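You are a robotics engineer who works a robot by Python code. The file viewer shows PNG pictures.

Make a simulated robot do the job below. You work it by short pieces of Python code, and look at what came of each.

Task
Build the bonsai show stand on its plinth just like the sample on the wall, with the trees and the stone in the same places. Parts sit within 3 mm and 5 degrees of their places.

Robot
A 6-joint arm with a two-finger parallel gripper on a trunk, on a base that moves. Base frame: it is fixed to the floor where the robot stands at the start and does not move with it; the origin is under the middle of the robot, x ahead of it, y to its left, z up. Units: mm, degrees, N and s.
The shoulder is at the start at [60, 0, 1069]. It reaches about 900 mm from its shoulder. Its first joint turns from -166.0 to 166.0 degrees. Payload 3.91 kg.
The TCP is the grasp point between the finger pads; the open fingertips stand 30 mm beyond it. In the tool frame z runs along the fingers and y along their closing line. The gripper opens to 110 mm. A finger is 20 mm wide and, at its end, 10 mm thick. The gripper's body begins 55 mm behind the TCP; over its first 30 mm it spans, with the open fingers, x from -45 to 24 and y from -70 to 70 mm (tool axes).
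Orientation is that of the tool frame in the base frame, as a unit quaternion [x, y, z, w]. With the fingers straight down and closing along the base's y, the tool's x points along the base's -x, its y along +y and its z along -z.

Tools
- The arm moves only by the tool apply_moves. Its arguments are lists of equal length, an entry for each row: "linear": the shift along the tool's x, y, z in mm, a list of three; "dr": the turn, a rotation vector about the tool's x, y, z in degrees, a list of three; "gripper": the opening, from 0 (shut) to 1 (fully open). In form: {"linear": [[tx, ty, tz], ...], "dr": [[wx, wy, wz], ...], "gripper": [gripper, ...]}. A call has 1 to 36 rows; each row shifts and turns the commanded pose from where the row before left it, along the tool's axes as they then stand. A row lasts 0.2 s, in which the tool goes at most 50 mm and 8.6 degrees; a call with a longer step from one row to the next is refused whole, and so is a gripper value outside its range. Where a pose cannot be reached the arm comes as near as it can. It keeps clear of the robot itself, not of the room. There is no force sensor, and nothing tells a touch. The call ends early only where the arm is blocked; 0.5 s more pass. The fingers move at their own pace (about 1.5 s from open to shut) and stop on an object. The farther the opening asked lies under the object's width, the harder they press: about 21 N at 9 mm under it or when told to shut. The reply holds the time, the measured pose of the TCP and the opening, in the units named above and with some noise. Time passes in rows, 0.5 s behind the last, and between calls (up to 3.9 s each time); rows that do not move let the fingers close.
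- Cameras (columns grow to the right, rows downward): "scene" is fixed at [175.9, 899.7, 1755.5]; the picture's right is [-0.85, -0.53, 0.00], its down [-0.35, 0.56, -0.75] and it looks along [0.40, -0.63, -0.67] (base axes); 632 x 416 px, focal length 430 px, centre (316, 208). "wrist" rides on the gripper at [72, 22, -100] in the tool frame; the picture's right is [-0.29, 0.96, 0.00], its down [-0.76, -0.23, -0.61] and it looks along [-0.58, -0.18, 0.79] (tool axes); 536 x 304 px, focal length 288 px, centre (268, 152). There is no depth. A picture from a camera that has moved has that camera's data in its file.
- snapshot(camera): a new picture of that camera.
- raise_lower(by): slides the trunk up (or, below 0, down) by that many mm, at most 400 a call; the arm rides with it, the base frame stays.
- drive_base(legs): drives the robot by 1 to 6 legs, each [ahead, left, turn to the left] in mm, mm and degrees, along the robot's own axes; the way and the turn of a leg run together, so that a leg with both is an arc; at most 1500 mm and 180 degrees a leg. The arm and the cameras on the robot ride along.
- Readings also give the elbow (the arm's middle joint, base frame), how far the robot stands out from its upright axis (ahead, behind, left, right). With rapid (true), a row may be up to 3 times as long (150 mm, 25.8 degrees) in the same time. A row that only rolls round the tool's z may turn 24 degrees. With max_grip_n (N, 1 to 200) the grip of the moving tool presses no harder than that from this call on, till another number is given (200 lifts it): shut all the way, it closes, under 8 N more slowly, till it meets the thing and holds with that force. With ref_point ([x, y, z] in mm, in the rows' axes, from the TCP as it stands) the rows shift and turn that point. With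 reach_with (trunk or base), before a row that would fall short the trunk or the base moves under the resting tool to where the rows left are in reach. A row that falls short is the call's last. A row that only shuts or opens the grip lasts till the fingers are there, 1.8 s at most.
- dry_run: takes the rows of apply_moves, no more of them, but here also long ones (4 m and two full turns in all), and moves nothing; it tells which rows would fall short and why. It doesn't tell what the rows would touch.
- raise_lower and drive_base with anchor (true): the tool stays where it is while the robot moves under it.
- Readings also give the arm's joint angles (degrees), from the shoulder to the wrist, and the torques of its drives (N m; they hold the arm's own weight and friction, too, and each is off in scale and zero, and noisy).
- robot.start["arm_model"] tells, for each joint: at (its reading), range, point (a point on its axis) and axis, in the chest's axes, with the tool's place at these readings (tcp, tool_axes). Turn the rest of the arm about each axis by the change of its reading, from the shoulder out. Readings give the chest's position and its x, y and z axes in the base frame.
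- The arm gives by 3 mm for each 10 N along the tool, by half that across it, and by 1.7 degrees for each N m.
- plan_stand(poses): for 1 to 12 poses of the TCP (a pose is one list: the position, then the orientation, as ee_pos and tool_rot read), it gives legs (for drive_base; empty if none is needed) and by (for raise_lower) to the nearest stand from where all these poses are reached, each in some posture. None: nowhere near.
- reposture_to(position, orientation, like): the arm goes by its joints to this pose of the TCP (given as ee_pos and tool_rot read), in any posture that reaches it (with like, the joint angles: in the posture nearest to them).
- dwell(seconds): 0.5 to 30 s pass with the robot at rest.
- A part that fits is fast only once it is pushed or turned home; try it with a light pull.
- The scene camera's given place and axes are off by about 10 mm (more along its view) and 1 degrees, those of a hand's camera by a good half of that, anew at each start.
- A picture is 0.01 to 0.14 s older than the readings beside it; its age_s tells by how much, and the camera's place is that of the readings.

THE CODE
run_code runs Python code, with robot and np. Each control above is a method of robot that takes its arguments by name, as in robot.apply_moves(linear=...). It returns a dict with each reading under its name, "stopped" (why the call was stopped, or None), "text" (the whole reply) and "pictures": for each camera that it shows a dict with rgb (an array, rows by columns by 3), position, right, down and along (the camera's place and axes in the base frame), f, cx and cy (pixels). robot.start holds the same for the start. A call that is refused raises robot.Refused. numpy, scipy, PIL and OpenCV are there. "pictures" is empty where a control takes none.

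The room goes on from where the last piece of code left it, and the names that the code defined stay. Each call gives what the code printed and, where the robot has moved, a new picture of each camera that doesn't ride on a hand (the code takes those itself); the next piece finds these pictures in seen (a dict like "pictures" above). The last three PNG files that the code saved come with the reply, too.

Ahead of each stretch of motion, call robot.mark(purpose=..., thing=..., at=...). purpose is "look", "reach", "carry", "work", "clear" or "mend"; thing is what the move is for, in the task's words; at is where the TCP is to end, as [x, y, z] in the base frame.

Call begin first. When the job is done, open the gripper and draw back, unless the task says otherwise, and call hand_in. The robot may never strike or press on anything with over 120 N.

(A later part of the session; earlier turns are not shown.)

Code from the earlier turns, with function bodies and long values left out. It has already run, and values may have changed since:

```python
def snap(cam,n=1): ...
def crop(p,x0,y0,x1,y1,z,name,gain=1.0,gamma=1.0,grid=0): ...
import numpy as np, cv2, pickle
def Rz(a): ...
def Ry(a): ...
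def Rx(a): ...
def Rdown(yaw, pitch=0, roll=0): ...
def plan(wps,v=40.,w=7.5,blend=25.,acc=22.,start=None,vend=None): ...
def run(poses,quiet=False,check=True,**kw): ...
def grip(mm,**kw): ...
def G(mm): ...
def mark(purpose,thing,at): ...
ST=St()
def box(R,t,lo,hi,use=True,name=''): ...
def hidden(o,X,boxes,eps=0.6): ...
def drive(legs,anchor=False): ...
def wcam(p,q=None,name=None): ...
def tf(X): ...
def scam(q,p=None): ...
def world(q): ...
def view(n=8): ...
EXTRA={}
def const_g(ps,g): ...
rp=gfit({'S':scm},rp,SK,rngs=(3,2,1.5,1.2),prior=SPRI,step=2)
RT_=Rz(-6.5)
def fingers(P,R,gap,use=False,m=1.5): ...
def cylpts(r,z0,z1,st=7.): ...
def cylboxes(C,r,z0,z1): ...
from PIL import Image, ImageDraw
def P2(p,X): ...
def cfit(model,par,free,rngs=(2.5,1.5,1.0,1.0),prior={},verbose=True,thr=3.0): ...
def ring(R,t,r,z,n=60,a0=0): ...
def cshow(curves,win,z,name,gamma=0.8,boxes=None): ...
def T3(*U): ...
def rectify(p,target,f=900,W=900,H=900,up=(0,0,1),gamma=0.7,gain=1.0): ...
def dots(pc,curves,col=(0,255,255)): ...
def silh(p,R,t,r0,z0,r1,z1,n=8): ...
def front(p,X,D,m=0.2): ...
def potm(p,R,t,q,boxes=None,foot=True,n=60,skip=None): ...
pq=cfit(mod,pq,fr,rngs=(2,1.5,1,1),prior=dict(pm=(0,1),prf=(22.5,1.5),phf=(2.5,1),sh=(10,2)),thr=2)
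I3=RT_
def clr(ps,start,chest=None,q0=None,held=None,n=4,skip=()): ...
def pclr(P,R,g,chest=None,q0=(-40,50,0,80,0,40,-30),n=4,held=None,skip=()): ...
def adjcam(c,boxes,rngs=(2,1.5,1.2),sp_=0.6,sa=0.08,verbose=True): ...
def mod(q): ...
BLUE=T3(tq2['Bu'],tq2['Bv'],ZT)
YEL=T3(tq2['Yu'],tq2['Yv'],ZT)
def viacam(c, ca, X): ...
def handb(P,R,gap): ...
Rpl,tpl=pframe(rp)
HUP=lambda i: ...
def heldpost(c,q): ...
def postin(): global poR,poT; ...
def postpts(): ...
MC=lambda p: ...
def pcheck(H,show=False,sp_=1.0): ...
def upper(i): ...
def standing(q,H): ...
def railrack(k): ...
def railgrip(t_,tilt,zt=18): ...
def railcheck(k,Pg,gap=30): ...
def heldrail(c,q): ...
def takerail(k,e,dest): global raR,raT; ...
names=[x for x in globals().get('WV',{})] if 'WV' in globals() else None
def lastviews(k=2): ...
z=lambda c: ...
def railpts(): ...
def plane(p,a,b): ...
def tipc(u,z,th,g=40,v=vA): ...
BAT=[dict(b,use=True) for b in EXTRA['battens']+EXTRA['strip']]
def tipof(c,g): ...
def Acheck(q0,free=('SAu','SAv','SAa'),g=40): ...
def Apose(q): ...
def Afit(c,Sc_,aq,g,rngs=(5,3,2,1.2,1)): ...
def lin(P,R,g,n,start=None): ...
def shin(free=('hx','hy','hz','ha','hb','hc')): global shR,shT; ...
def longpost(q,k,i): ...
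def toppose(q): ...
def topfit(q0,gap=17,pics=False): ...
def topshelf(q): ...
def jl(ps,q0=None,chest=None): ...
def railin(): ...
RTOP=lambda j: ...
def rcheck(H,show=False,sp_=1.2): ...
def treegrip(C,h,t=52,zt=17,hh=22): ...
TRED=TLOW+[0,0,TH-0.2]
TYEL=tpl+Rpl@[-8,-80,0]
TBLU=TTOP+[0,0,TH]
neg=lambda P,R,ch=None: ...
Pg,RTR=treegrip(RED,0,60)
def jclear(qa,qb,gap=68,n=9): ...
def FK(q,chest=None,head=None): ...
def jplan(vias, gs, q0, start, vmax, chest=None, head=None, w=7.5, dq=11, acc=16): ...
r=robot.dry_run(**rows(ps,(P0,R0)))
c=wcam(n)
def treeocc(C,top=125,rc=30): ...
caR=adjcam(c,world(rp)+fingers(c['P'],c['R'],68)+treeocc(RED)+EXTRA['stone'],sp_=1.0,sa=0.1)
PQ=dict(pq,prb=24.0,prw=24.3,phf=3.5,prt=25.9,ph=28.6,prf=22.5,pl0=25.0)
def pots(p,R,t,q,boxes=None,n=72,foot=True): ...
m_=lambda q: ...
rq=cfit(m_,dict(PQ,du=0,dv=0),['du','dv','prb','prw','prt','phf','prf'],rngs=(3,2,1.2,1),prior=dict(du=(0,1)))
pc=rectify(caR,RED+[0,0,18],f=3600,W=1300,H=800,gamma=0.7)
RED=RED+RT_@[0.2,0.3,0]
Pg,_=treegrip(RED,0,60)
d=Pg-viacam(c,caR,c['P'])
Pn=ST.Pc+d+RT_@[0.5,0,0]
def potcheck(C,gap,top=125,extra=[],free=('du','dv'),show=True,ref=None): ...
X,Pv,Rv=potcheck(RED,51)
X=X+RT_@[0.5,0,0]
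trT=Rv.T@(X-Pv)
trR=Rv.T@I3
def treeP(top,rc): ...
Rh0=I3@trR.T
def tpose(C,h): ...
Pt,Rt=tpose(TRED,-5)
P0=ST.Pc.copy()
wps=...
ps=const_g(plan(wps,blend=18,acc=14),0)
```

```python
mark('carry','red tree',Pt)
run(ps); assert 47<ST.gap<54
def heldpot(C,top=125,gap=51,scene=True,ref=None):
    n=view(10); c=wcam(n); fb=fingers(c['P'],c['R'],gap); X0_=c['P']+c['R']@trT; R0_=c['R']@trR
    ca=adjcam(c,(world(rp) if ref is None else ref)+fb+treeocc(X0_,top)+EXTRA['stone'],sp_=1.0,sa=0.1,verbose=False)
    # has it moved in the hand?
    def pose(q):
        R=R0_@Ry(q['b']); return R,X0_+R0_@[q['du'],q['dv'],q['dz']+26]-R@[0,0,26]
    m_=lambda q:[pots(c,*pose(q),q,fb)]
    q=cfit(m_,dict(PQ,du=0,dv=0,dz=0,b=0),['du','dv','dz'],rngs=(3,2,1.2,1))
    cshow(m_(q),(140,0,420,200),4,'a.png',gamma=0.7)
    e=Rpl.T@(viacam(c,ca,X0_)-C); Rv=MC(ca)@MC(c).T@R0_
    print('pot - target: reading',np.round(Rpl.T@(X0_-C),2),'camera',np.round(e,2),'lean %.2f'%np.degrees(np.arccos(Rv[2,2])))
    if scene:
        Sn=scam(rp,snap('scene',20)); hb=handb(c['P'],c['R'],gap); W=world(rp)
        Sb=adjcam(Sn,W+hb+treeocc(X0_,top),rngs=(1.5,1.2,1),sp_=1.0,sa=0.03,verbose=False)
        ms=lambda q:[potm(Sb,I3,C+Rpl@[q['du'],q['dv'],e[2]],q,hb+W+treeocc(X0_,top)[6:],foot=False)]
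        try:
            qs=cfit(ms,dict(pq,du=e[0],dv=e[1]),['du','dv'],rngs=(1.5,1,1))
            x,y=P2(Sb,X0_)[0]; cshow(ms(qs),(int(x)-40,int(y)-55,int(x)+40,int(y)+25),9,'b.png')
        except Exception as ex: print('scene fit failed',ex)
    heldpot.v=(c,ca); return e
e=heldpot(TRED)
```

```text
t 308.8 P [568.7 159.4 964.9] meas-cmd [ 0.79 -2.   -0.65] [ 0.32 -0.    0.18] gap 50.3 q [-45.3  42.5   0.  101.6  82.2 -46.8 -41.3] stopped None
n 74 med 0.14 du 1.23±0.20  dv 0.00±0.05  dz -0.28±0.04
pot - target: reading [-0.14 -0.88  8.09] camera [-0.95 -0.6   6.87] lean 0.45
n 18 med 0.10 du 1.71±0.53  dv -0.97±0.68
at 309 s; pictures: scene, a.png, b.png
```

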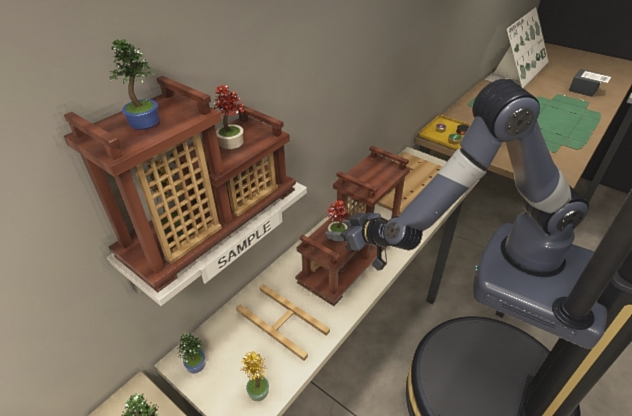

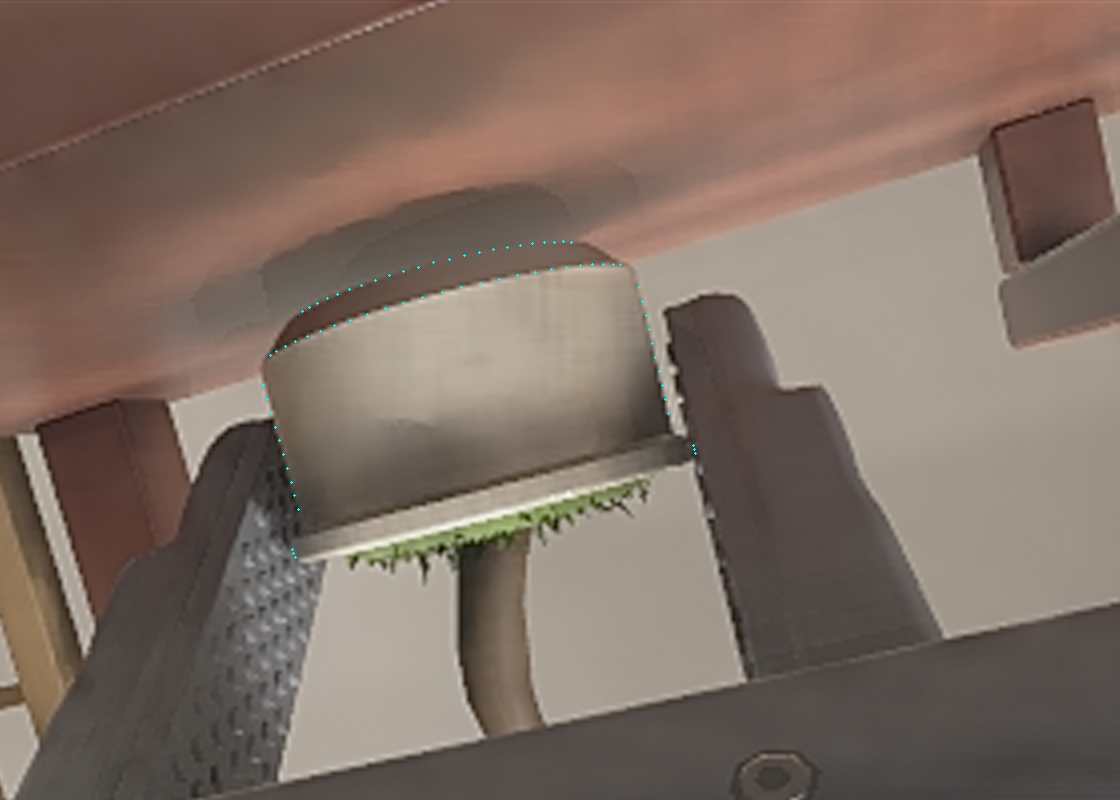

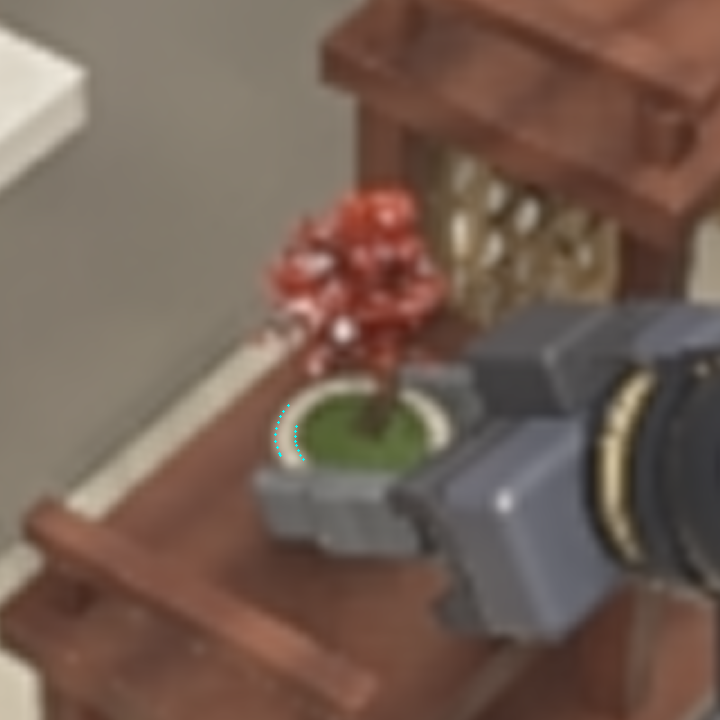

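```python
d=Rpl@[-0.2,0.4,0]
run(const_g(plan([(ST.Pc+d+[0,0,-8.4],ST.Rc,0,3.2)]),0)); print(ST.last['joint torques'])
X,Pv,Rv=potcheck(TRED,51)
def scenepot(C,gap=None,top=125,name='b.png',dz=0):
    Sn=scam(rp,snap('scene',24)); W=world(rp)
    hb=[] if gap is None else fingers(ST.P,ST.R,gap)+[box(ST.R,ST.P,[-24,-54,-112],[24,54,-55],use=False),box(ST.R,ST.P,[-46,-22,-108],[-24,22,-76],use=False),box(ST.R,ST.P,[-45,-45,-250],[45,45,-110],use=False)]
    oc=cylboxes(C,24,C[2]+68,C[2]+top)
    Sb=adjcam(Sn,W+hb+treeocc(C,top),rngs=(1.5,1.2,1),sp_=1.0,sa=0.03,verbose=False)
    ms=lambda q:[potm(Sb,I3,C+Rpl@[q['du'],q['dv'],dz],q,hb+W+oc,foot=False)]
    qs=cfit(ms,dict(pq,du=0,dv=0),['du','dv'],rngs=(1.5,1,1))
    x,y=P2(Sb,C)[0]; cshow(ms(qs),(int(x)-40,int(y)-55,int(x)+40,int(y)+25),9,name); return qs
_=scenepot(TRED,51)
```

```text
t 309.8 P [569.8 161.3 959.2] meas-cmd [ 2.04 -0.52  2.05] [ 0.16 -0.04  0.21] gap 50.6 q [-45.6  43.7   0.  101.2  81.7 -47.3 -40.4] stopped None
[-1.72, -12.28, 0.3, -3.23, -0.07, 0.17, 0.03]
n 73 med 0.17 du 2.95±0.10  dv -0.06±0.04
pot - given [ 2.95 -0.06  0.  ]  axis point in tool [-0.77 -1.02 21.69]  cam-reading [-1.29  0.74 -1.26]
n 32 med 0.04 du 1.83±0.30  dv 0.05±0.38
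at 310 s; pictures: scene, a.png, b.png
```

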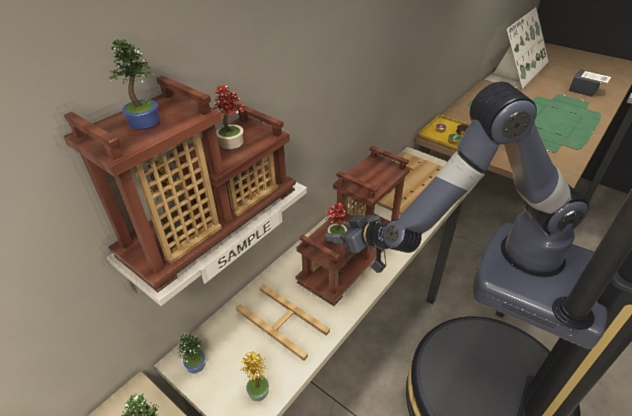

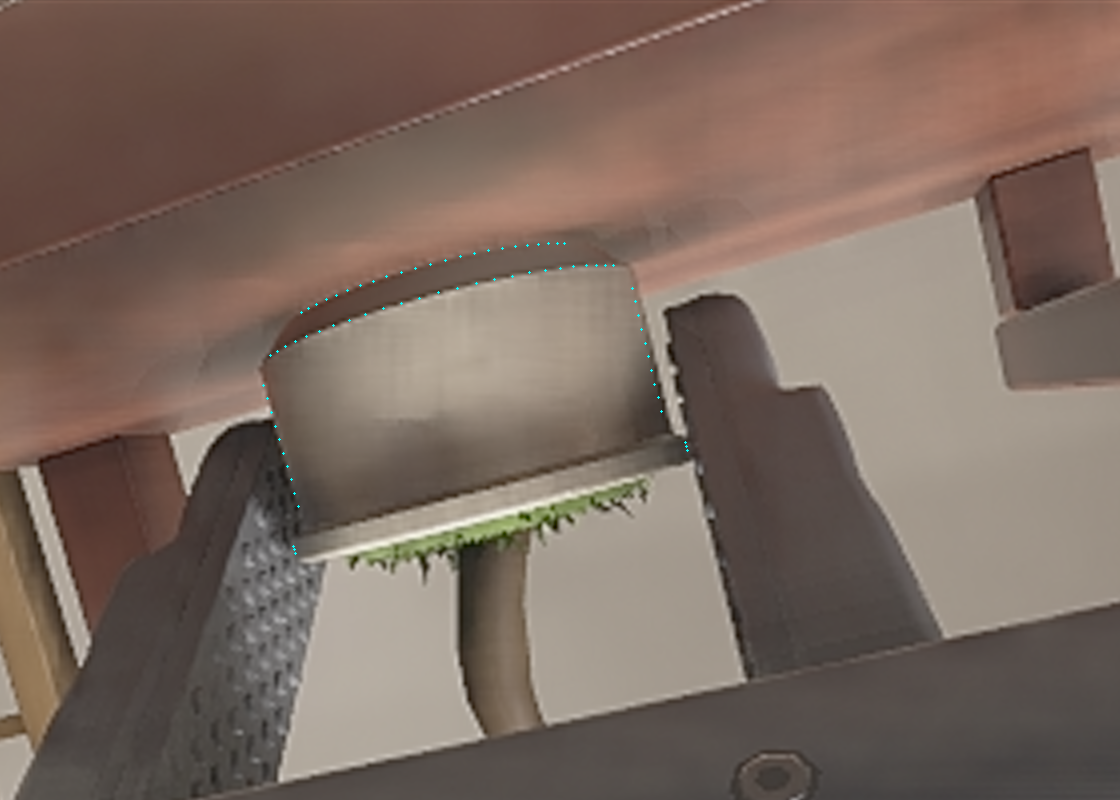

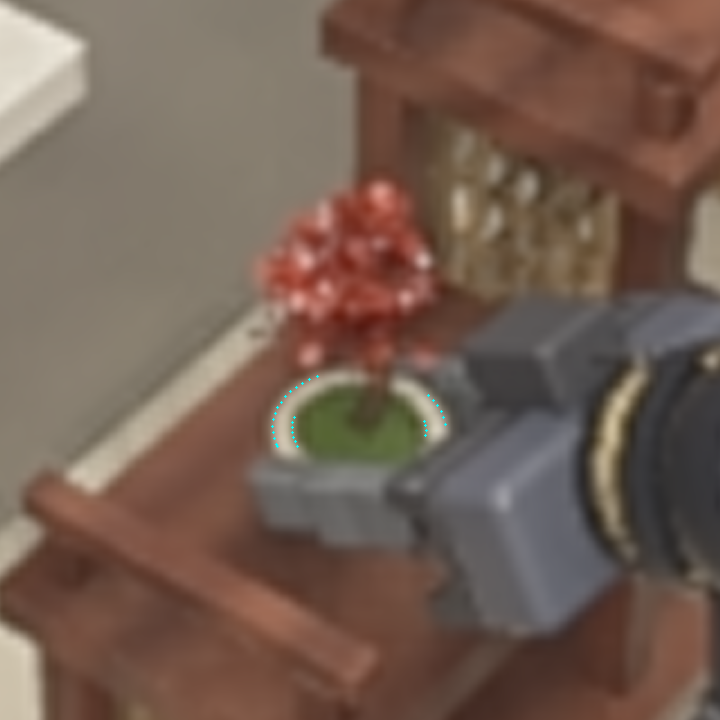

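```python
import inspect
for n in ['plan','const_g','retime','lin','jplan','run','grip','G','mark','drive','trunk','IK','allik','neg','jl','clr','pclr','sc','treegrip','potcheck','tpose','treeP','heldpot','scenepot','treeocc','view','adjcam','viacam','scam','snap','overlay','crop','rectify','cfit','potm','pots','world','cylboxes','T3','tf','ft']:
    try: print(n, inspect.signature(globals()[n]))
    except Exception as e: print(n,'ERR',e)
print('TRED',TRED, tf(TRED))
print('YEL',YEL,tf(YEL),'TYEL',TYEL,tf(TYEL))
print('BLUE',BLUE,tf(BLUE),'TBLU',TBLU,tf(TBLU))
print(ST.P,ST.Pc,ST.gap,ST.q)
print(list(EXTRA.keys()))
e=heldpot(TRED)
print(e)
print(scenepot(TRED))
```

```text
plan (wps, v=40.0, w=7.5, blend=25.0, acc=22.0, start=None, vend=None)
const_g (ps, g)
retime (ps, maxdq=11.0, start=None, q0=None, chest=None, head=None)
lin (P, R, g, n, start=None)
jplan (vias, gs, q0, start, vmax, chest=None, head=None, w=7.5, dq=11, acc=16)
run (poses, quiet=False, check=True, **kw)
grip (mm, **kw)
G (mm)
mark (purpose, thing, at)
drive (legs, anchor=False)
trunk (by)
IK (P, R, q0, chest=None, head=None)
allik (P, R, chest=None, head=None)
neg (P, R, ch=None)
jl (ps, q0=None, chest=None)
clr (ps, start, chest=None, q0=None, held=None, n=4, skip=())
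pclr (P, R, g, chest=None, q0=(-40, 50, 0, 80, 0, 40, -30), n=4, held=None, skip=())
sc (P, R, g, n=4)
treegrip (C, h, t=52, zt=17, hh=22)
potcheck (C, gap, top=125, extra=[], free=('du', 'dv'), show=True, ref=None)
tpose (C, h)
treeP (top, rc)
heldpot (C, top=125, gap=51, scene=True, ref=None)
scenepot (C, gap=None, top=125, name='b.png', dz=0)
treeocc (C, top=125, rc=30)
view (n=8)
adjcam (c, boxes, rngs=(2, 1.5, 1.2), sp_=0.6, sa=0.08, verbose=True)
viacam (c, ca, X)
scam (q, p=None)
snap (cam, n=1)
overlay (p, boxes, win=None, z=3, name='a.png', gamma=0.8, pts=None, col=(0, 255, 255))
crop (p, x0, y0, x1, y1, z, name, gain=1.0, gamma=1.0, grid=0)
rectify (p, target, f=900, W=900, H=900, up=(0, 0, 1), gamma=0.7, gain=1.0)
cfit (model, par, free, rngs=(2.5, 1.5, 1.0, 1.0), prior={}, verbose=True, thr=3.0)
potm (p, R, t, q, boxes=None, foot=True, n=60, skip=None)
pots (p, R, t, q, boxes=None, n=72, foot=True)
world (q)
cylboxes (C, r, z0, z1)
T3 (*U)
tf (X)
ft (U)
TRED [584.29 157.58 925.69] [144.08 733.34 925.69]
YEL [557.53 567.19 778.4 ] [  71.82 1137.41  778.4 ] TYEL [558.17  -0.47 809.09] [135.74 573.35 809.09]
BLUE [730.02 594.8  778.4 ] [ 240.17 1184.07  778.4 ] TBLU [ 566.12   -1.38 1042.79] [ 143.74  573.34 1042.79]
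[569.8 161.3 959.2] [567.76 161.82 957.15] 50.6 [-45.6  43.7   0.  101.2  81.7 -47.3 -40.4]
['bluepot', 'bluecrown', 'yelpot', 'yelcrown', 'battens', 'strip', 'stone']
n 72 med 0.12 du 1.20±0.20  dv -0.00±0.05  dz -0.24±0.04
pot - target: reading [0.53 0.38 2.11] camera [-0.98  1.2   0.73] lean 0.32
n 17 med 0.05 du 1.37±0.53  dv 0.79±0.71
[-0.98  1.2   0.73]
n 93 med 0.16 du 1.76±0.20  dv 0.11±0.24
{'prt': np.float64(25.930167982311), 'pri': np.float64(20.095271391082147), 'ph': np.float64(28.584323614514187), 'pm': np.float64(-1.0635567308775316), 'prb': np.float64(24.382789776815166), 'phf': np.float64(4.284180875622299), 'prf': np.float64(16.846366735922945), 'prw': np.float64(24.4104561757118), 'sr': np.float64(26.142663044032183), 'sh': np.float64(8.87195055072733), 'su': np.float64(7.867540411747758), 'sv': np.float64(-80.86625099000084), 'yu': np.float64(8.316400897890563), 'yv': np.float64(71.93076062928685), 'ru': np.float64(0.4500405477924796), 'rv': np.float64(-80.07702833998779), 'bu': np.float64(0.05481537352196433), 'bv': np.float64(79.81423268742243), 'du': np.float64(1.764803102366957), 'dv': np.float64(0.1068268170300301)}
at 310 s; pictures: a.png, b.png
```

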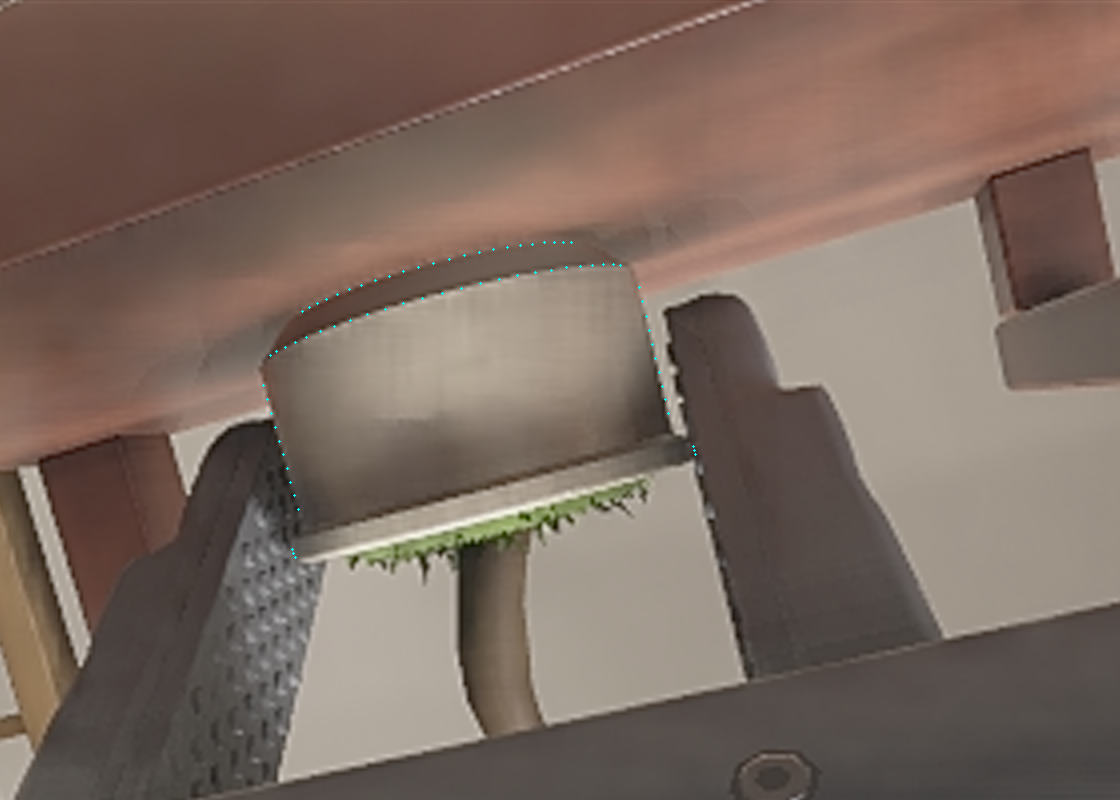

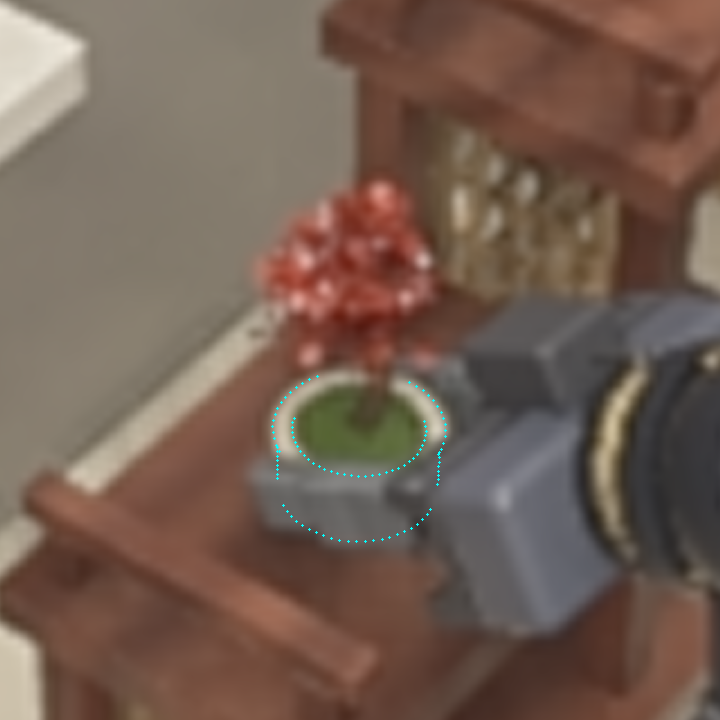

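```python
p=snap('scene',6)
from PIL import Image
Image.fromarray(p['rgb'].astype(np.uint8)).resize((1264,832),Image.LANCZOS).save('a.png')
print(ST.chest,ST.head, tf(ST.P), ST.Rc)
for nm,(P,R) in dict(yp=treegrip(YEL,15,60),ypl=treegrip(TYEL,0,60),bp=treegrip(BLUE,40,52),bpl=treegrip(TBLU,5,52)).items():
    print(nm,np.round(P,1),np.round(tf(P),1),np.round(R[:,2],2))
for k,v in EXTRA.items(): print(k,len(v))
print(robot.start.keys())
print(ST.last.keys())
print({k:ST.last[k] for k in ST.last if k not in('pictures','text')})
```

```text
[  54.4  -89.2 1067.4] 0.16615729479470026 [129.26 735.41 959.2 ] [[-0.49  0.2   0.85]
 [ 0.1   0.98 -0.17]
 [-0.87  0.   -0.5 ]]
yp [543.  565.  808.9] [  57.6 1133.6  808.9] [ 0.86  0.13 -0.5 ]
ypl [543.5   1.2 839.6] [121.  573.4 839.6] [ 0.86 -0.1  -0.5 ]
bp [718.9 587.4 810.9] [ 229.9 1175.5  810.9] [ 0.66  0.43 -0.62]
bpl [ 552.7   -1.  1075.3] [ 130.4  572.2 1075.3] [ 0.79 -0.02 -0.62]
bluepot 6
bluecrown 6
yelpot 6
yelcrown 6
battens 2
strip 1
stone 12
dict_keys(['stopped', 'text', 'clock', 'ee_pos', 'tool_rot', 'finger_gap', 'joint angles', 'joint torques', 'elbow', 'trunk travel left (down, up)', 'robot x, y, heading', 'stands out', 'chest position', 'chest axes', 'pictures', 'arm_model'])
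dict_keys(['stopped', 'text', 'clock', 'ee_pos', 'tool_rot', 'finger_gap', 'joint angles', 'joint torques', 'elbow', "joints allow a turn about the tool's z of", 'trunk travel left (down, up)', 'robot x, y, heading', 'stands out', 'chest position', 'chest axes', 'pictures'])
{'stopped': None, 'clock': 309.8, 'ee_pos': [569.8, 161.3, 959.2], 'tool_rot': [0.086, 0.86, -0.046, 0.5], 'finger_gap': 50.6, 'joint angles': [-45.6, 43.7, 0.0, 101.2, 81.7, -47.3, -40.4], 'joint torques': [-1.72, -12.28, 0.3, -3.23, -0.07, 0.17, 0.03], 'elbow': [277.1, 73.8, 1351.7], "joints allow a turn about the tool's z of": [210.0, -130.0], 'trunk travel left (down, up)': [-509.0, 81.0], 'robot x, y, heading': [56.8, -93.9, -0.1], 'stands out': [551.0, 296.0, 346.0, 296.0], 'chest position': [54.4, -89.2, 1067.4], 'chest axes': [[1.0, 0.0029, -0.0004], [-0.0029, 1.0, -0.001], [0.0004, 0.001, 1.0]]}
at 310 s; pictures: a.png
```

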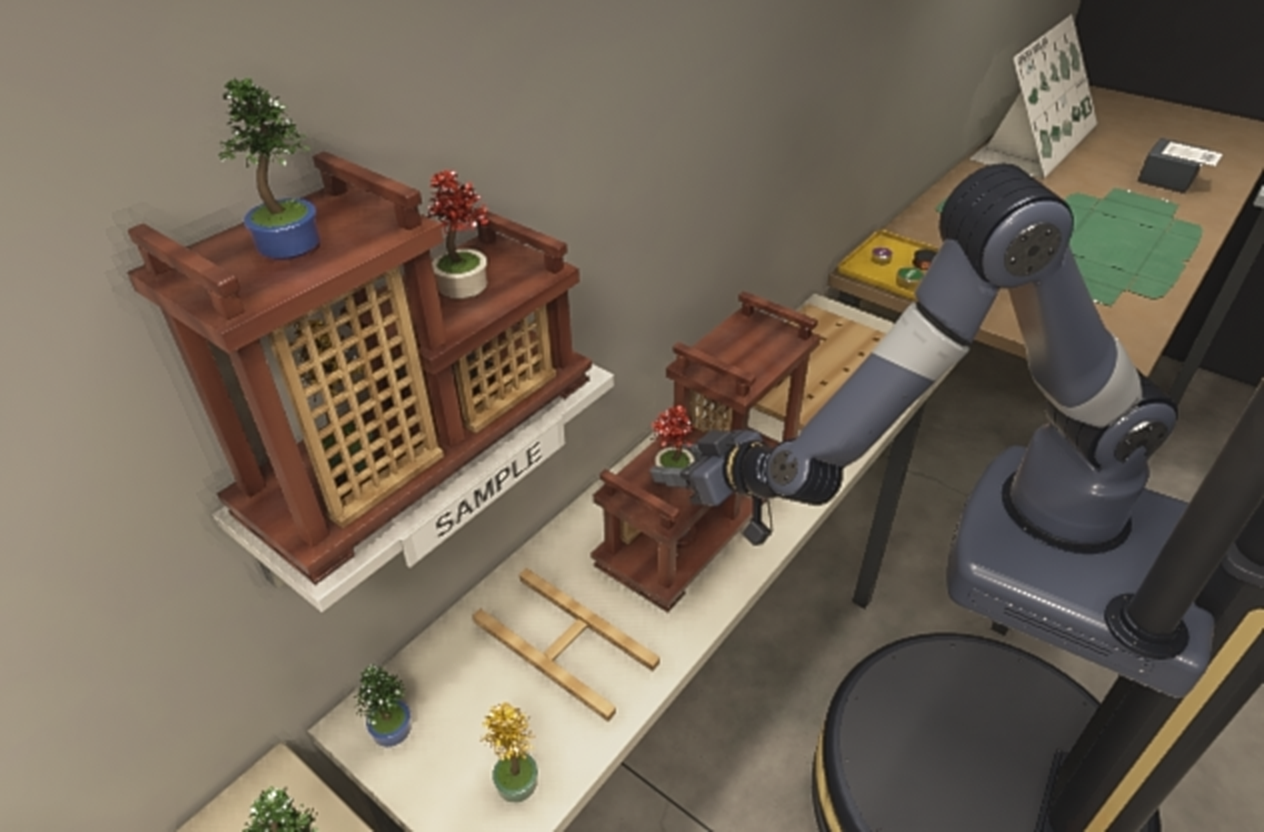

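```python
np.set_printoptions(suppress=True,precision=1,linewidth=170)
for st in [(60,120),(80,160),(90,200),(95,240),(60,200)]:
  for dz in (0,):
    ch=np.array([st[0],st[1],1067.4+dz])
    print('stand',st,dz)
    for nm,(P,R) in dict(yp=treegrip(YEL,15,60),yp0=treegrip(YEL,25,60),ypl=treegrip(TYEL,0,60),bp=treegrip(BLUE,40,52),bp2=treegrip(BLUE,50,50),bpl=treegrip(TBLU,5,52),bpl2=treegrip(TBLU,-5,52)).items():
        try: print('  ',nm,neg(P,R,ch))
        except Exception as e: print('  ',nm,'ERR',e)
```

```text
stand (60, 120) 0
   yp [[-59, 71, 0, 77, 73, -45, -36]]
   yp0 [[-57, 70, 0, 82, 56, -40, -27]]
   ypl [[22, 60, 0, 121, -15, -60, 0]]
   bp [[-39, 79, 0, 49, 95, -4, -91]]
   bp2 [[-36, 79, 0, 47, -124, -7, 120]]
   bpl [[23, 12, 0, 115, -98, -17, 85]]
   bpl2 [[17, 11, 0, 117, -96, -5, 92]]
stand (80, 160) 0
   yp [[-59, 69, 0, 87, 67, -47, -26]]
   yp0 [[-56, 67, 0, 91, 49, -44, -18]]
   ypl [[31, 60, 0, 121, -25, -60, 0]]
   bp [[-37, 74, 0, 61, 23, -8, -21]]
   bp2 [[-34, 74, 0, 59, -66, -8, 60]]
   bpl [[32, 12, 0, 115, -101, -24, 82]]
   bpl2 [[26, 11, 0, 117, -96, -12, 87]]
stand (90, 200) 0
   yp [[-57, 67, 0, 94, 60, -49, -19]]
   yp0 [[-54, 66, 0, 99, 42, -48, -12]]
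   ypl [[39, 59, 0, 118, -34, -58, 1]]
   bp [[-34, 71, 0, 69, 4, -12, -3]]
   bp2 [[-31, 71, 0, 68, -50, -12, 42]]
   bpl [[39, 14, 0, 113, -104, -30, 80]]
   bpl2 [[34, 12, 0, 115, -99, -18, 85]]
stand (95, 240) 0
   yp [[-55, 66, 0, 101, 53, -51, -12]]
   yp0 [[-50, 65, 0, 105, 36, -52, -7]]
   ypl [[46, 59, 0, 114, -42, -55, 5]]
   bp [[-31, 69, 0, 75, -7, -16, 5]]
   bp2 [[-28, 69, 0, 73, -48, -16, 36]]
   bpl [[45, 18, 0, 109, -106, -34, 79]]
   bpl2 [[41, 15, 0, 112, -102, -23, 84]]
stand (60, 200) 0
   yp [[-54, 67, 0, 91, 58, -47, -21]]
   yp0 [[-50, 67, 0, 95, 40, -45, -13]]
   ypl [[36, 59, 0, 114, -31, -54, 4]]
   bp [[-33, 73, 0, 63, -4, -8, 4]]
   bp2 [[-30, 74, 0, 61, -72, -11, 63]]
   bpl [[36, 18, 0, 108, -104, -27, 83]]
   bpl2 [[31, 16, 0, 111, -101, -16, 89]]
at 310 s; pictures: none, as the robot has not moved
```

```python
EXTRA['red']=treeocc(TRED)
print(type(EXTRA['red']),len(EXTRA['red']))
Py,Ry=treegrip(YEL,15,60)
hd=np.array([Ry[0,2],Ry[1,2],0]);hd/=np.linalg.norm(hd)
DRV=np.array([38,328,0.])
Ppre=Py-105*hd+np.array([0,0,35])
print(tf(Ppre),tf(Ppre-DRV))
h0=np.array([ST.Rc[0,2],ST.Rc[1,2],0]);h0/=np.linalg.norm(h0)
g=G(68)
w1=ST.Pc-h0*60+np.array([0,0,6])
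w2=ST.Pc-h0*135+np.array([0,0,4])
ps=plan([(w1,ST.Rc,g,25),(w2,ST.Rc,g),(Ppre-DRV,Ry,g)],start=(ST.Pc,ST.Rc,g))
ps=const_g(ps,g)
print(len(ps))
jl(ps)
red=EXTRA.pop('red')
print(clr(ps,(ST.Pc,ST.Rc,g)))
EXTRA['red']=red
print(clr(ps[3:],ps[2]))
```

```text
<class 'list'> 18
[ -43.9 1106.6  843.9] [-45.1 776.4 843.9]
9
8 row 0/9 (finger, part@144,733,917) | 19 row 2/9 (finger, part@144,813,951) | 20 row 1/9 (finger, part@96,813,936) | 20 row 0/9 (body, part@144,813,951) | q min [-68.  40. 102.  64. -57. -40.   0.] max [-47.  58. 115.  93. -48.  -7.   0.] maxstep [ 5.  6.  3. 10.  3.  9.]
13 row 0/6 (finger, part@144,733,917) | 23 row 0/6 (finger, part@144,813,951) | 24 row 0/6 (finger, part@96,813,936) | 34 row 0/6 (finger, part@95,653,975) | q min [-68.  40. 110.  64. -57. -36.   0.] max [-59.  58. 115.  93. -55.  -7.   0.] maxstep [ 5.  6.  2. 10.  3.  9.]
at 310 s; pictures: none, as the robot has not moved
```

```python
mark('clear','red tree',Ppre-DRV)
grip(68)
run(ps)
q=scenepot(TRED); print(q['du'],q['dv'])
print(ST.P,ST.q,ST.gap)
```

```text
t 311.2 P [568.8 160.  956.4] meas-cmd [ 1.  -1.8 -0.8] [-0.  -0.1  0.3] gap 67.7 q [-45.5  43.8   0.  101.5  81.3 -47.4 -40.1] stopped None
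t 313.5 P [402.1 221.5 843.5] meas-cmd [ 1.   0.  -0.4] [ 0.2 -0.2  0.2] gap 67.7 q [-68.6  58.8   0.  114.7  63.6 -57.2  -6.5] stopped None
n 101 med 0.12 du 1.90±0.15  dv -0.20±0.17
1.8961639777438783 -0.20112085454823167
[402.1 221.5 843.5] [-68.6  58.8   0.  114.7  63.6 -57.2  -6.5] 67.7
at 313 s; pictures: scene, b.png
```

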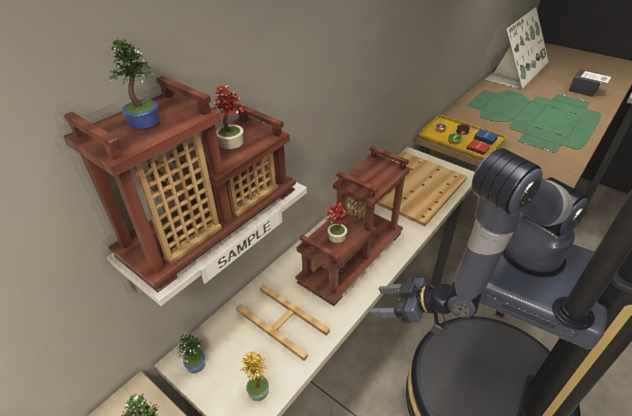

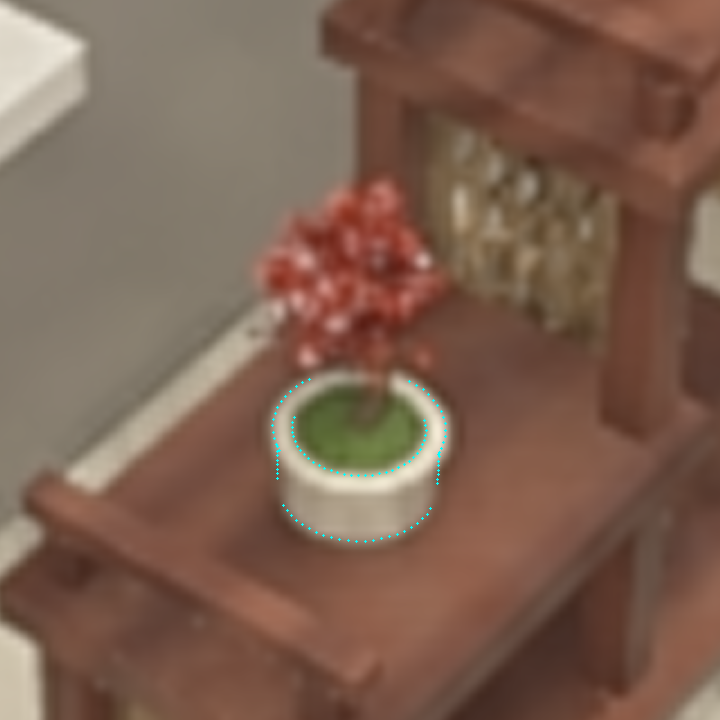

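```python
mark('reach','yellow tree',Ppre)
drive([[38,328,0]])
print(ST.P,tf(ST.P),ST.chest,ST.head,ST.q)
c=snap('wrist',4)
Image.fromarray(c['rgb'].astype(np.uint8)).resize((1072,608),Image.LANCZOS).save('a.png')
```

```text
clock: 315.7
ee_pos: [439.6, 545.4, 844.0]
tool_rot: [-0.062, 0.863, 0.037, 0.5]
finger_gap: 67.7
joint angles: [-68.5, 58.7, 0.0, 114.8, 63.7, -57.1, -6.5]
joint torques: [-0.96, -14.06, 0.17, -0.51, 0.01, -0.8, -0.02]
elbow: [260.3, 511.1, 1279.9]
trunk travel left (down, up): [-509.0, 81.0]
robot x, y, heading: [89.3, 233.0, -0.1]
stands out: [384.0, 296.0, 360.0, 296.0]
chest position: [92.2, 236.1, 1069.2]
chest axes: [[1.0, 0.0008, -0.0001], [-0.0008, 1.0, -0.0011], [0.0001, 0.0011, 1.0]]
[439.6 545.4 844. ] [ -42.9 1102.6  844. ] [  92.2  236.1 1069.2] 0.04583661383198991 [-68.5  58.7   0.  114.8  63.7 -57.1  -6.5]
at 316 s; pictures: scene, a.png
```

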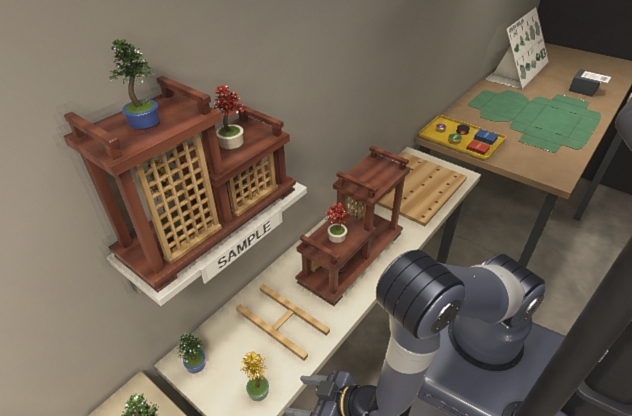

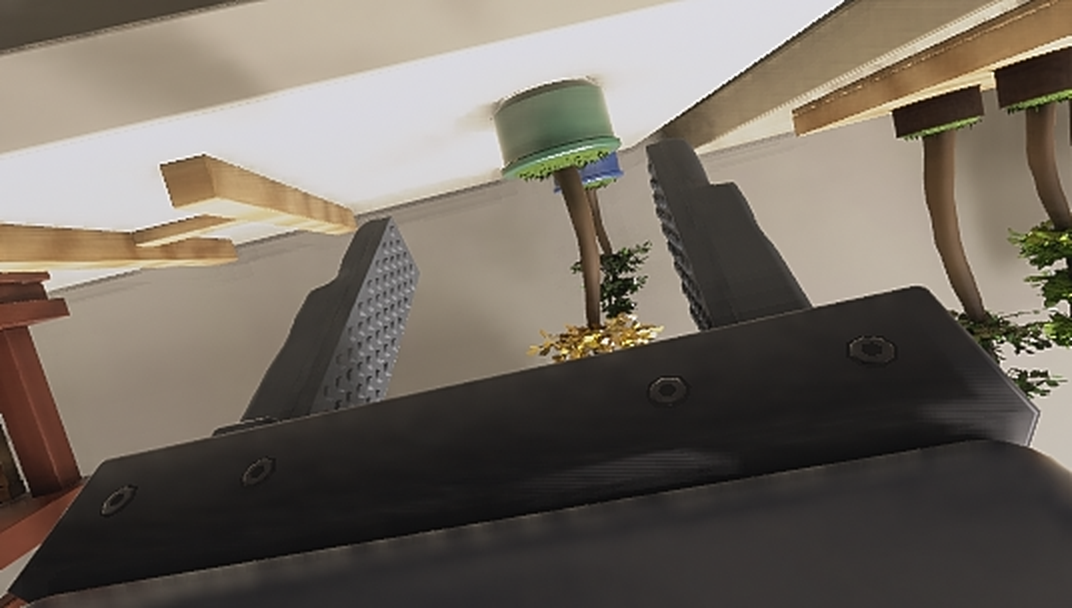

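```python
print(ST.Pc,ST.P)
print('BAT' in globals(), len(BAT))
try:
    X,Pv,Rv=potcheck(YEL,68,top=165,free=('du','dv','dz'),ref=BAT+world(rp))
    print(X,tf(X),Pv)
except Exception as e:
    import traceback;traceback.print_exc()
q=scenepot(YEL,top=165); print(q['du'],q['dv'])
```

```text
[439.6 545.4 844. ] [439.6 545.4 844. ]
True 3
n 75 med 0.34 du 7.67±0.64  dv 1.20±0.13  dz -1.94±0.18
pot - given [ 7.7  1.2 -1.9]  axis point in tool [-23.2   5.3 132.9]  cam-reading [ 0.7 -0.3  0.7]
[565.3 567.5 776.5] [  79.5 1138.6  776.5] [440.7 543.8 844.6]
n 91 med 0.18 du 0.03±0.16  dv -0.28±0.13
0.031970601830035424 -0.28019552962891847
at 316 s; pictures: a.png, b.png
```

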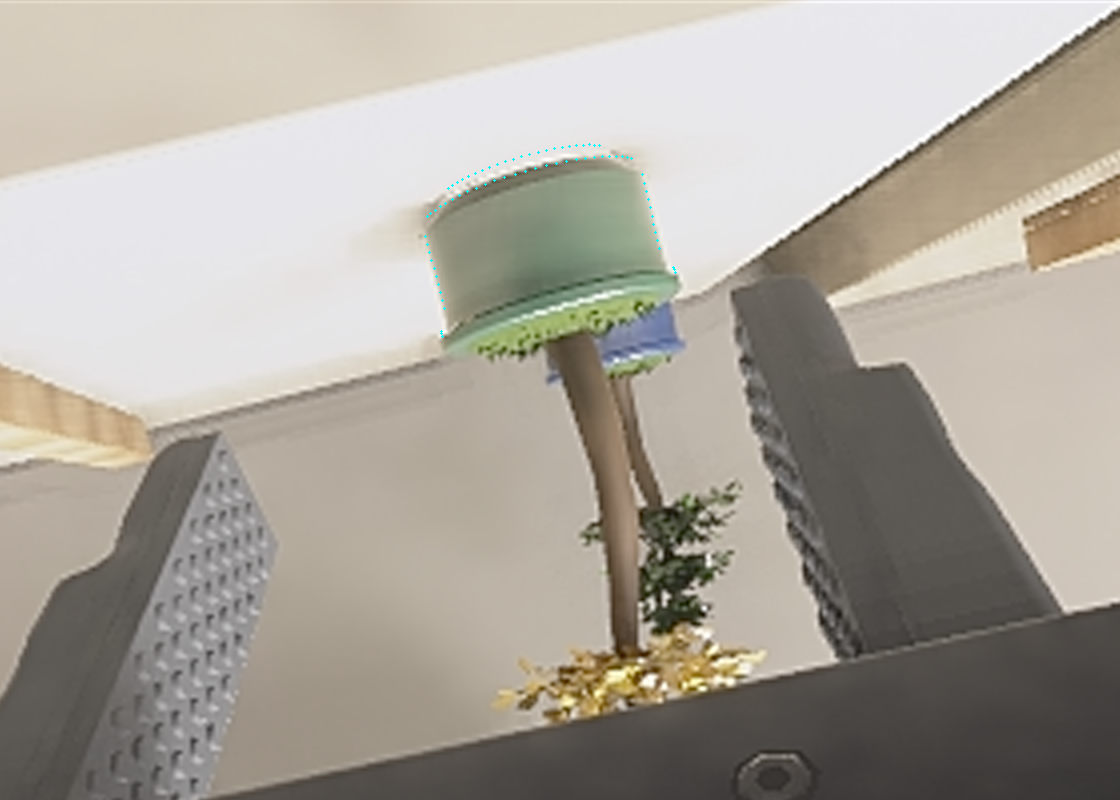

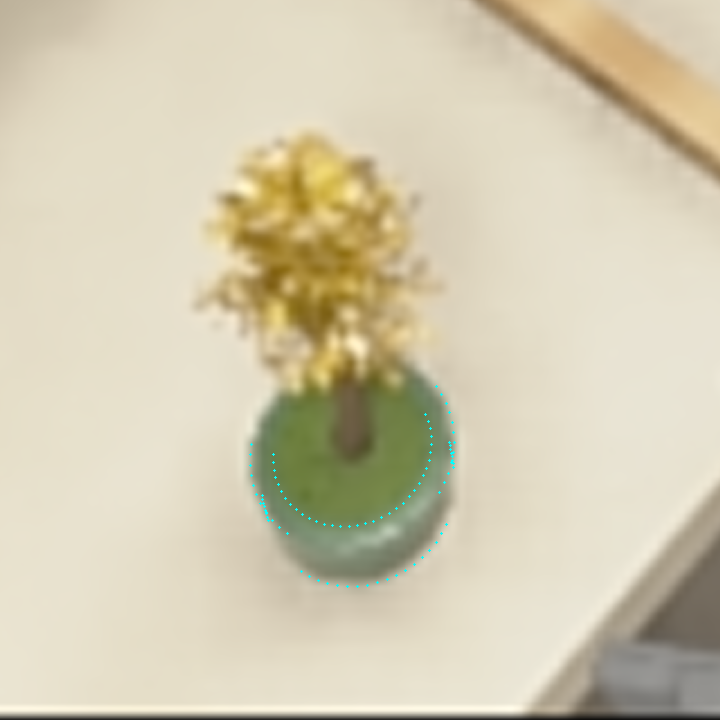

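```python
Py,Ry=treegrip(YEL+np.array([0,0,1.5]),15,60)
print(pclr(Py,Ry,g,n=6))
for k in ('yelcrown','yelpot'):
    print(k,EXTRA[k][0])
# side view of the yellow crown from the scene camera and from the hand camera
cv=view(6)
r=rectify(cv,YEL+np.array([0,0,70]),f=1200,W=900,H=900)
print(type(r))
```

```text
Traceback (most recent call last):
  File "code212", line 1, in <module>
    Py,Ry=treegrip(YEL+np.array([0,0,1.5]),15,60)
          ~~~~~~~~^^^^^^^^^^^^^^^^^^^^^^^^^^^^^^^
  File "code193", line 3, in treegrip
    R=Rtilt(h,t,False); return C+[0,0,hh]-zt*R[:,2],R
  File "code61", line 9, in Rtilt
    def Rtilt(head,t,top=True): return Rdown(-6.5+head,t,180 if top else 0)
                                       ~~~~~^^^^^^^^^^^^^^^^^^^^^^^^^^^^^^^
TypeError: 'numpy.ndarray' object is not callable
at 316 s; pictures: none, as the robot has not moved
```

```python
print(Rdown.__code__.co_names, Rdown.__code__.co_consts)
print(Rz, Rx if 'Rx' in globals() else None)
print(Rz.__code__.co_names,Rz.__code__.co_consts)
RYEL=Ry.copy(); PYEL=Py.copy()
from scipy.spatial.transform import Rotation as _Rot
print(Rz(30), _Rot.from_euler('z',30,degrees=True).as_matrix())
def Ry(a): return _Rot.from_euler('y',a,degrees=True).as_matrix()
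P_,R_=treegrip(YEL,15,60)
print(np.abs(R_-RYEL).max(),np.abs(P_-PYEL).max())
# any other helper names that now are not callable?
import types,dis
bad=set()
for k,f in list(globals().items()):
    if isinstance(f,types.FunctionType):
        def names(co):
            s=set(i.argval for i in dis.get_instructions(co) if i.opname=='LOAD_GLOBAL')
            for c_ in co.co_consts:
                if isinstance(c_,types.CodeType): s|=names(c_)
            return s
        for nm in names(f.__code__):
            if nm in ('Py','g','hd','h0','w1','w2','red','c','r','q','p','X','e','Pv','Rv','ps','DRV','Ppre','n','k','v','ch','st','dz','nm','P','R','bad','f','names','P_','R_'): bad.add((k,nm))
print(sorted(bad))
```

```text
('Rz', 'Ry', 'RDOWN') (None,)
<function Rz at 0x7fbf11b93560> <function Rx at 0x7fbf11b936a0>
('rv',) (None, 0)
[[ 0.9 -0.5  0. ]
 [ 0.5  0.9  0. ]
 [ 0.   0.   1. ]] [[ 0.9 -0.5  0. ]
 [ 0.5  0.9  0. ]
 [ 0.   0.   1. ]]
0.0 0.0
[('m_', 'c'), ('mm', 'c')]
at 316 s; pictures: none, as the robot has not moved
```

```python
PYEL,RYEL=treegrip(YEL+np.array([0,0,1.5]),15,60)
g68=G(68)
print(pclr(PYEL,RYEL,g68,n=6))
for k in ('yelcrown','yelpot'):
    print(k,EXTRA[k][0])
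hdv=np.array([RYEL[0,2],RYEL[1,2],0]);hdv/=np.linalg.norm(hdv)
ps=plan([(PYEL-45*hdv+np.array([0,0,8]),RYEL,g68,35),(PYEL,RYEL,g68,18)],start=(ST.Pc,ST.Rc,g68))
ps=const_g(ps,g68);print(len(ps));jl(ps)
print(clr(ps,(ST.Pc,ST.Rc,g68),n=6))
crop(snap('wrist',8),230,100,380,200,7,'a.png')
```

```text
-7 (finger, yelpot) | 8 (finger, table) | 10 (finger, yelcrown) | 13 (body, yelcrown) | 38 (body, table) | 46 (body, yelpot) [-55, 66, 0, 100, 53, -51, -13]
yelcrown {'R': array([[1., 0., 0.],
       [0., 1., 0.],
       [0., 0., 1.]]), 'c': array([557.7, 565.9, 898.4]), 'h': array([36. ,  9.7, 50. ]), 'use': False, 'name': ''}
yelpot {'R': array([[1., 0., 0.],
       [0., 1., 0.],
       [0., 0., 1.]]), 'c': array([557.7, 565.9, 792.9]), 'h': array([26.5,  7.2, 14.5]), 'use': False, 'name': ''}
6
5 row 5/6 (finger, yelpot) | 8 row 5/6 (finger, table) | 13 row 5/6 (body, yelcrown) | 19 row 5/6 (finger, yelcrown) | 38 row 5/6 (body, table) | 46 row 5/6 (body, yelpot) | q min [-67.  60. 100.  53. -57. -13.   0.] max [-55.  66. 113.  62. -51.  -7.   0.] maxstep [4. 2. 4. 3. 1. 1.]
at 316 s; pictures: a.png
```

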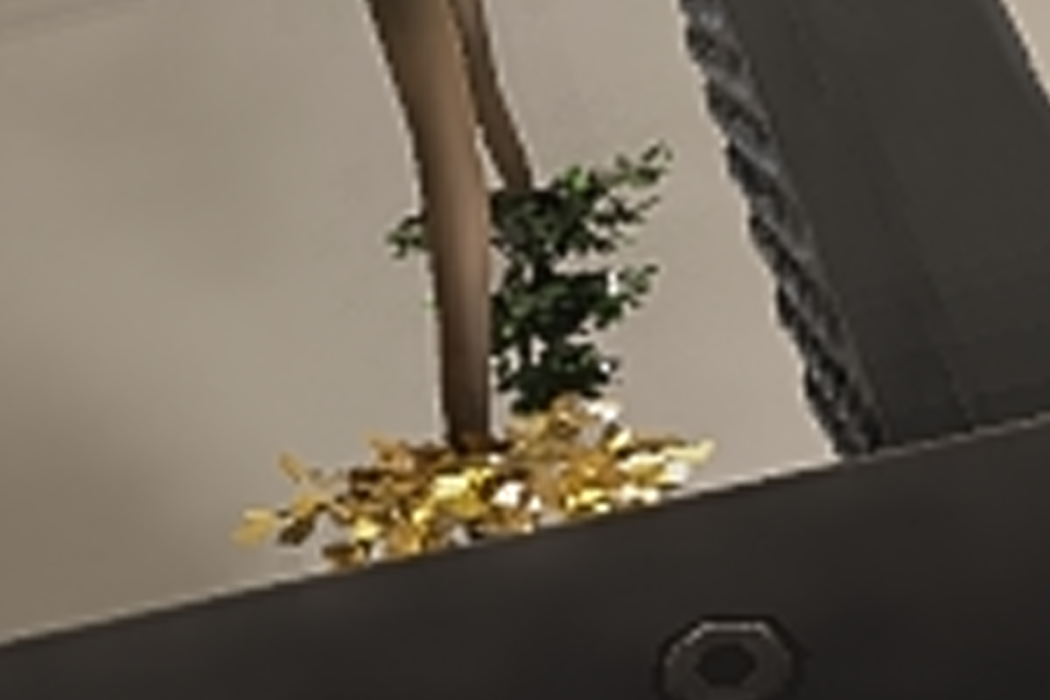

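```python
mark('reach','yellow tree',PYEL)
run(ps)
X,Pv,Rv=potcheck(YEL+np.array([0,0,1.5]),68,top=165,free=('du','dv','dz'),ref=BAT+world(rp))
print(tf(X),Pv)
```

```text
t 317.3 P [542.1 564.6 809.7] meas-cmd [-0.9 -0.4 -0.7] [ 0.1 -0.1 -0.1] gap 67.7 q [-54.8  65.7   0.  100.6  53.6 -51.3 -12.6] stopped None
n 63 med 0.30 du -6.32±0.26  dv 0.94±0.04  dz -0.30±0.05
pot - given [-6.3  0.9 -0.3]  axis point in tool [ 1.6 -5.   9.2]  cam-reading [-0.1  8.4 -1.9]
[  65.5 1138.4  779.6] [543.6 572.8 807.5]
at 317 s; pictures: scene, a.png
```

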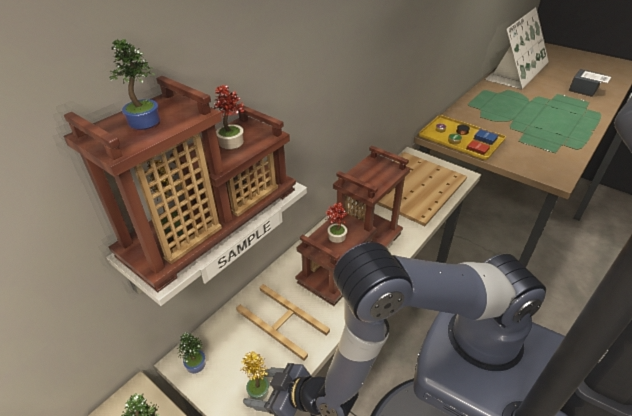

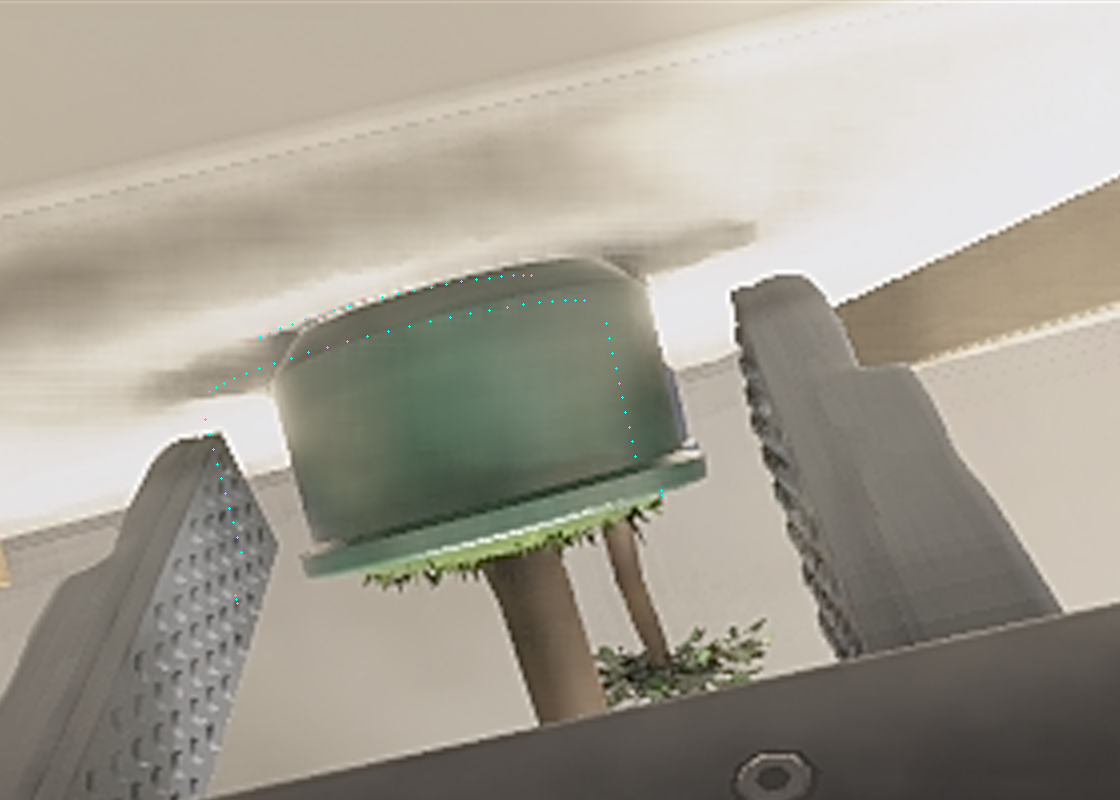

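```python
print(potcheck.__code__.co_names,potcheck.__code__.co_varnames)
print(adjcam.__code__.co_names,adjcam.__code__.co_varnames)
def potcheck0(C,gap,**kw):
    global adjcam
    sv=adjcam
    adjcam=lambda c,*a,**k: c
    try: return potcheck(C,gap,ref=BAT,**kw)
    finally: adjcam=sv
try:
    X,Pv,Rv=potcheck0(YEL+np.array([0,0,1.5]),68,top=165,free=('du','dv','dz'))
    print(tf(X),Pv)
except Exception:
    import traceback;traceback.print_exc()
```

```text
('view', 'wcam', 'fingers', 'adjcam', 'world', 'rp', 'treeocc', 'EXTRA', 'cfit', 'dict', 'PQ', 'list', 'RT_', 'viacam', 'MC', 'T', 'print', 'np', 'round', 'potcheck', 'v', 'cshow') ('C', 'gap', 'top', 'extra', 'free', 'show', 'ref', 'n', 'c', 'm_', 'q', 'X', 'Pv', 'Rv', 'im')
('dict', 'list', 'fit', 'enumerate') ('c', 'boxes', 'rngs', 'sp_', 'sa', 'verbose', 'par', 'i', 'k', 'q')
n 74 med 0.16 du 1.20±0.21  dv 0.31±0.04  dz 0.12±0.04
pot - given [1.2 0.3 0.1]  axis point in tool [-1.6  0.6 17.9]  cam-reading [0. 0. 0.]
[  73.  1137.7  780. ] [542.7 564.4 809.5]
at 317 s; pictures: a.png
```

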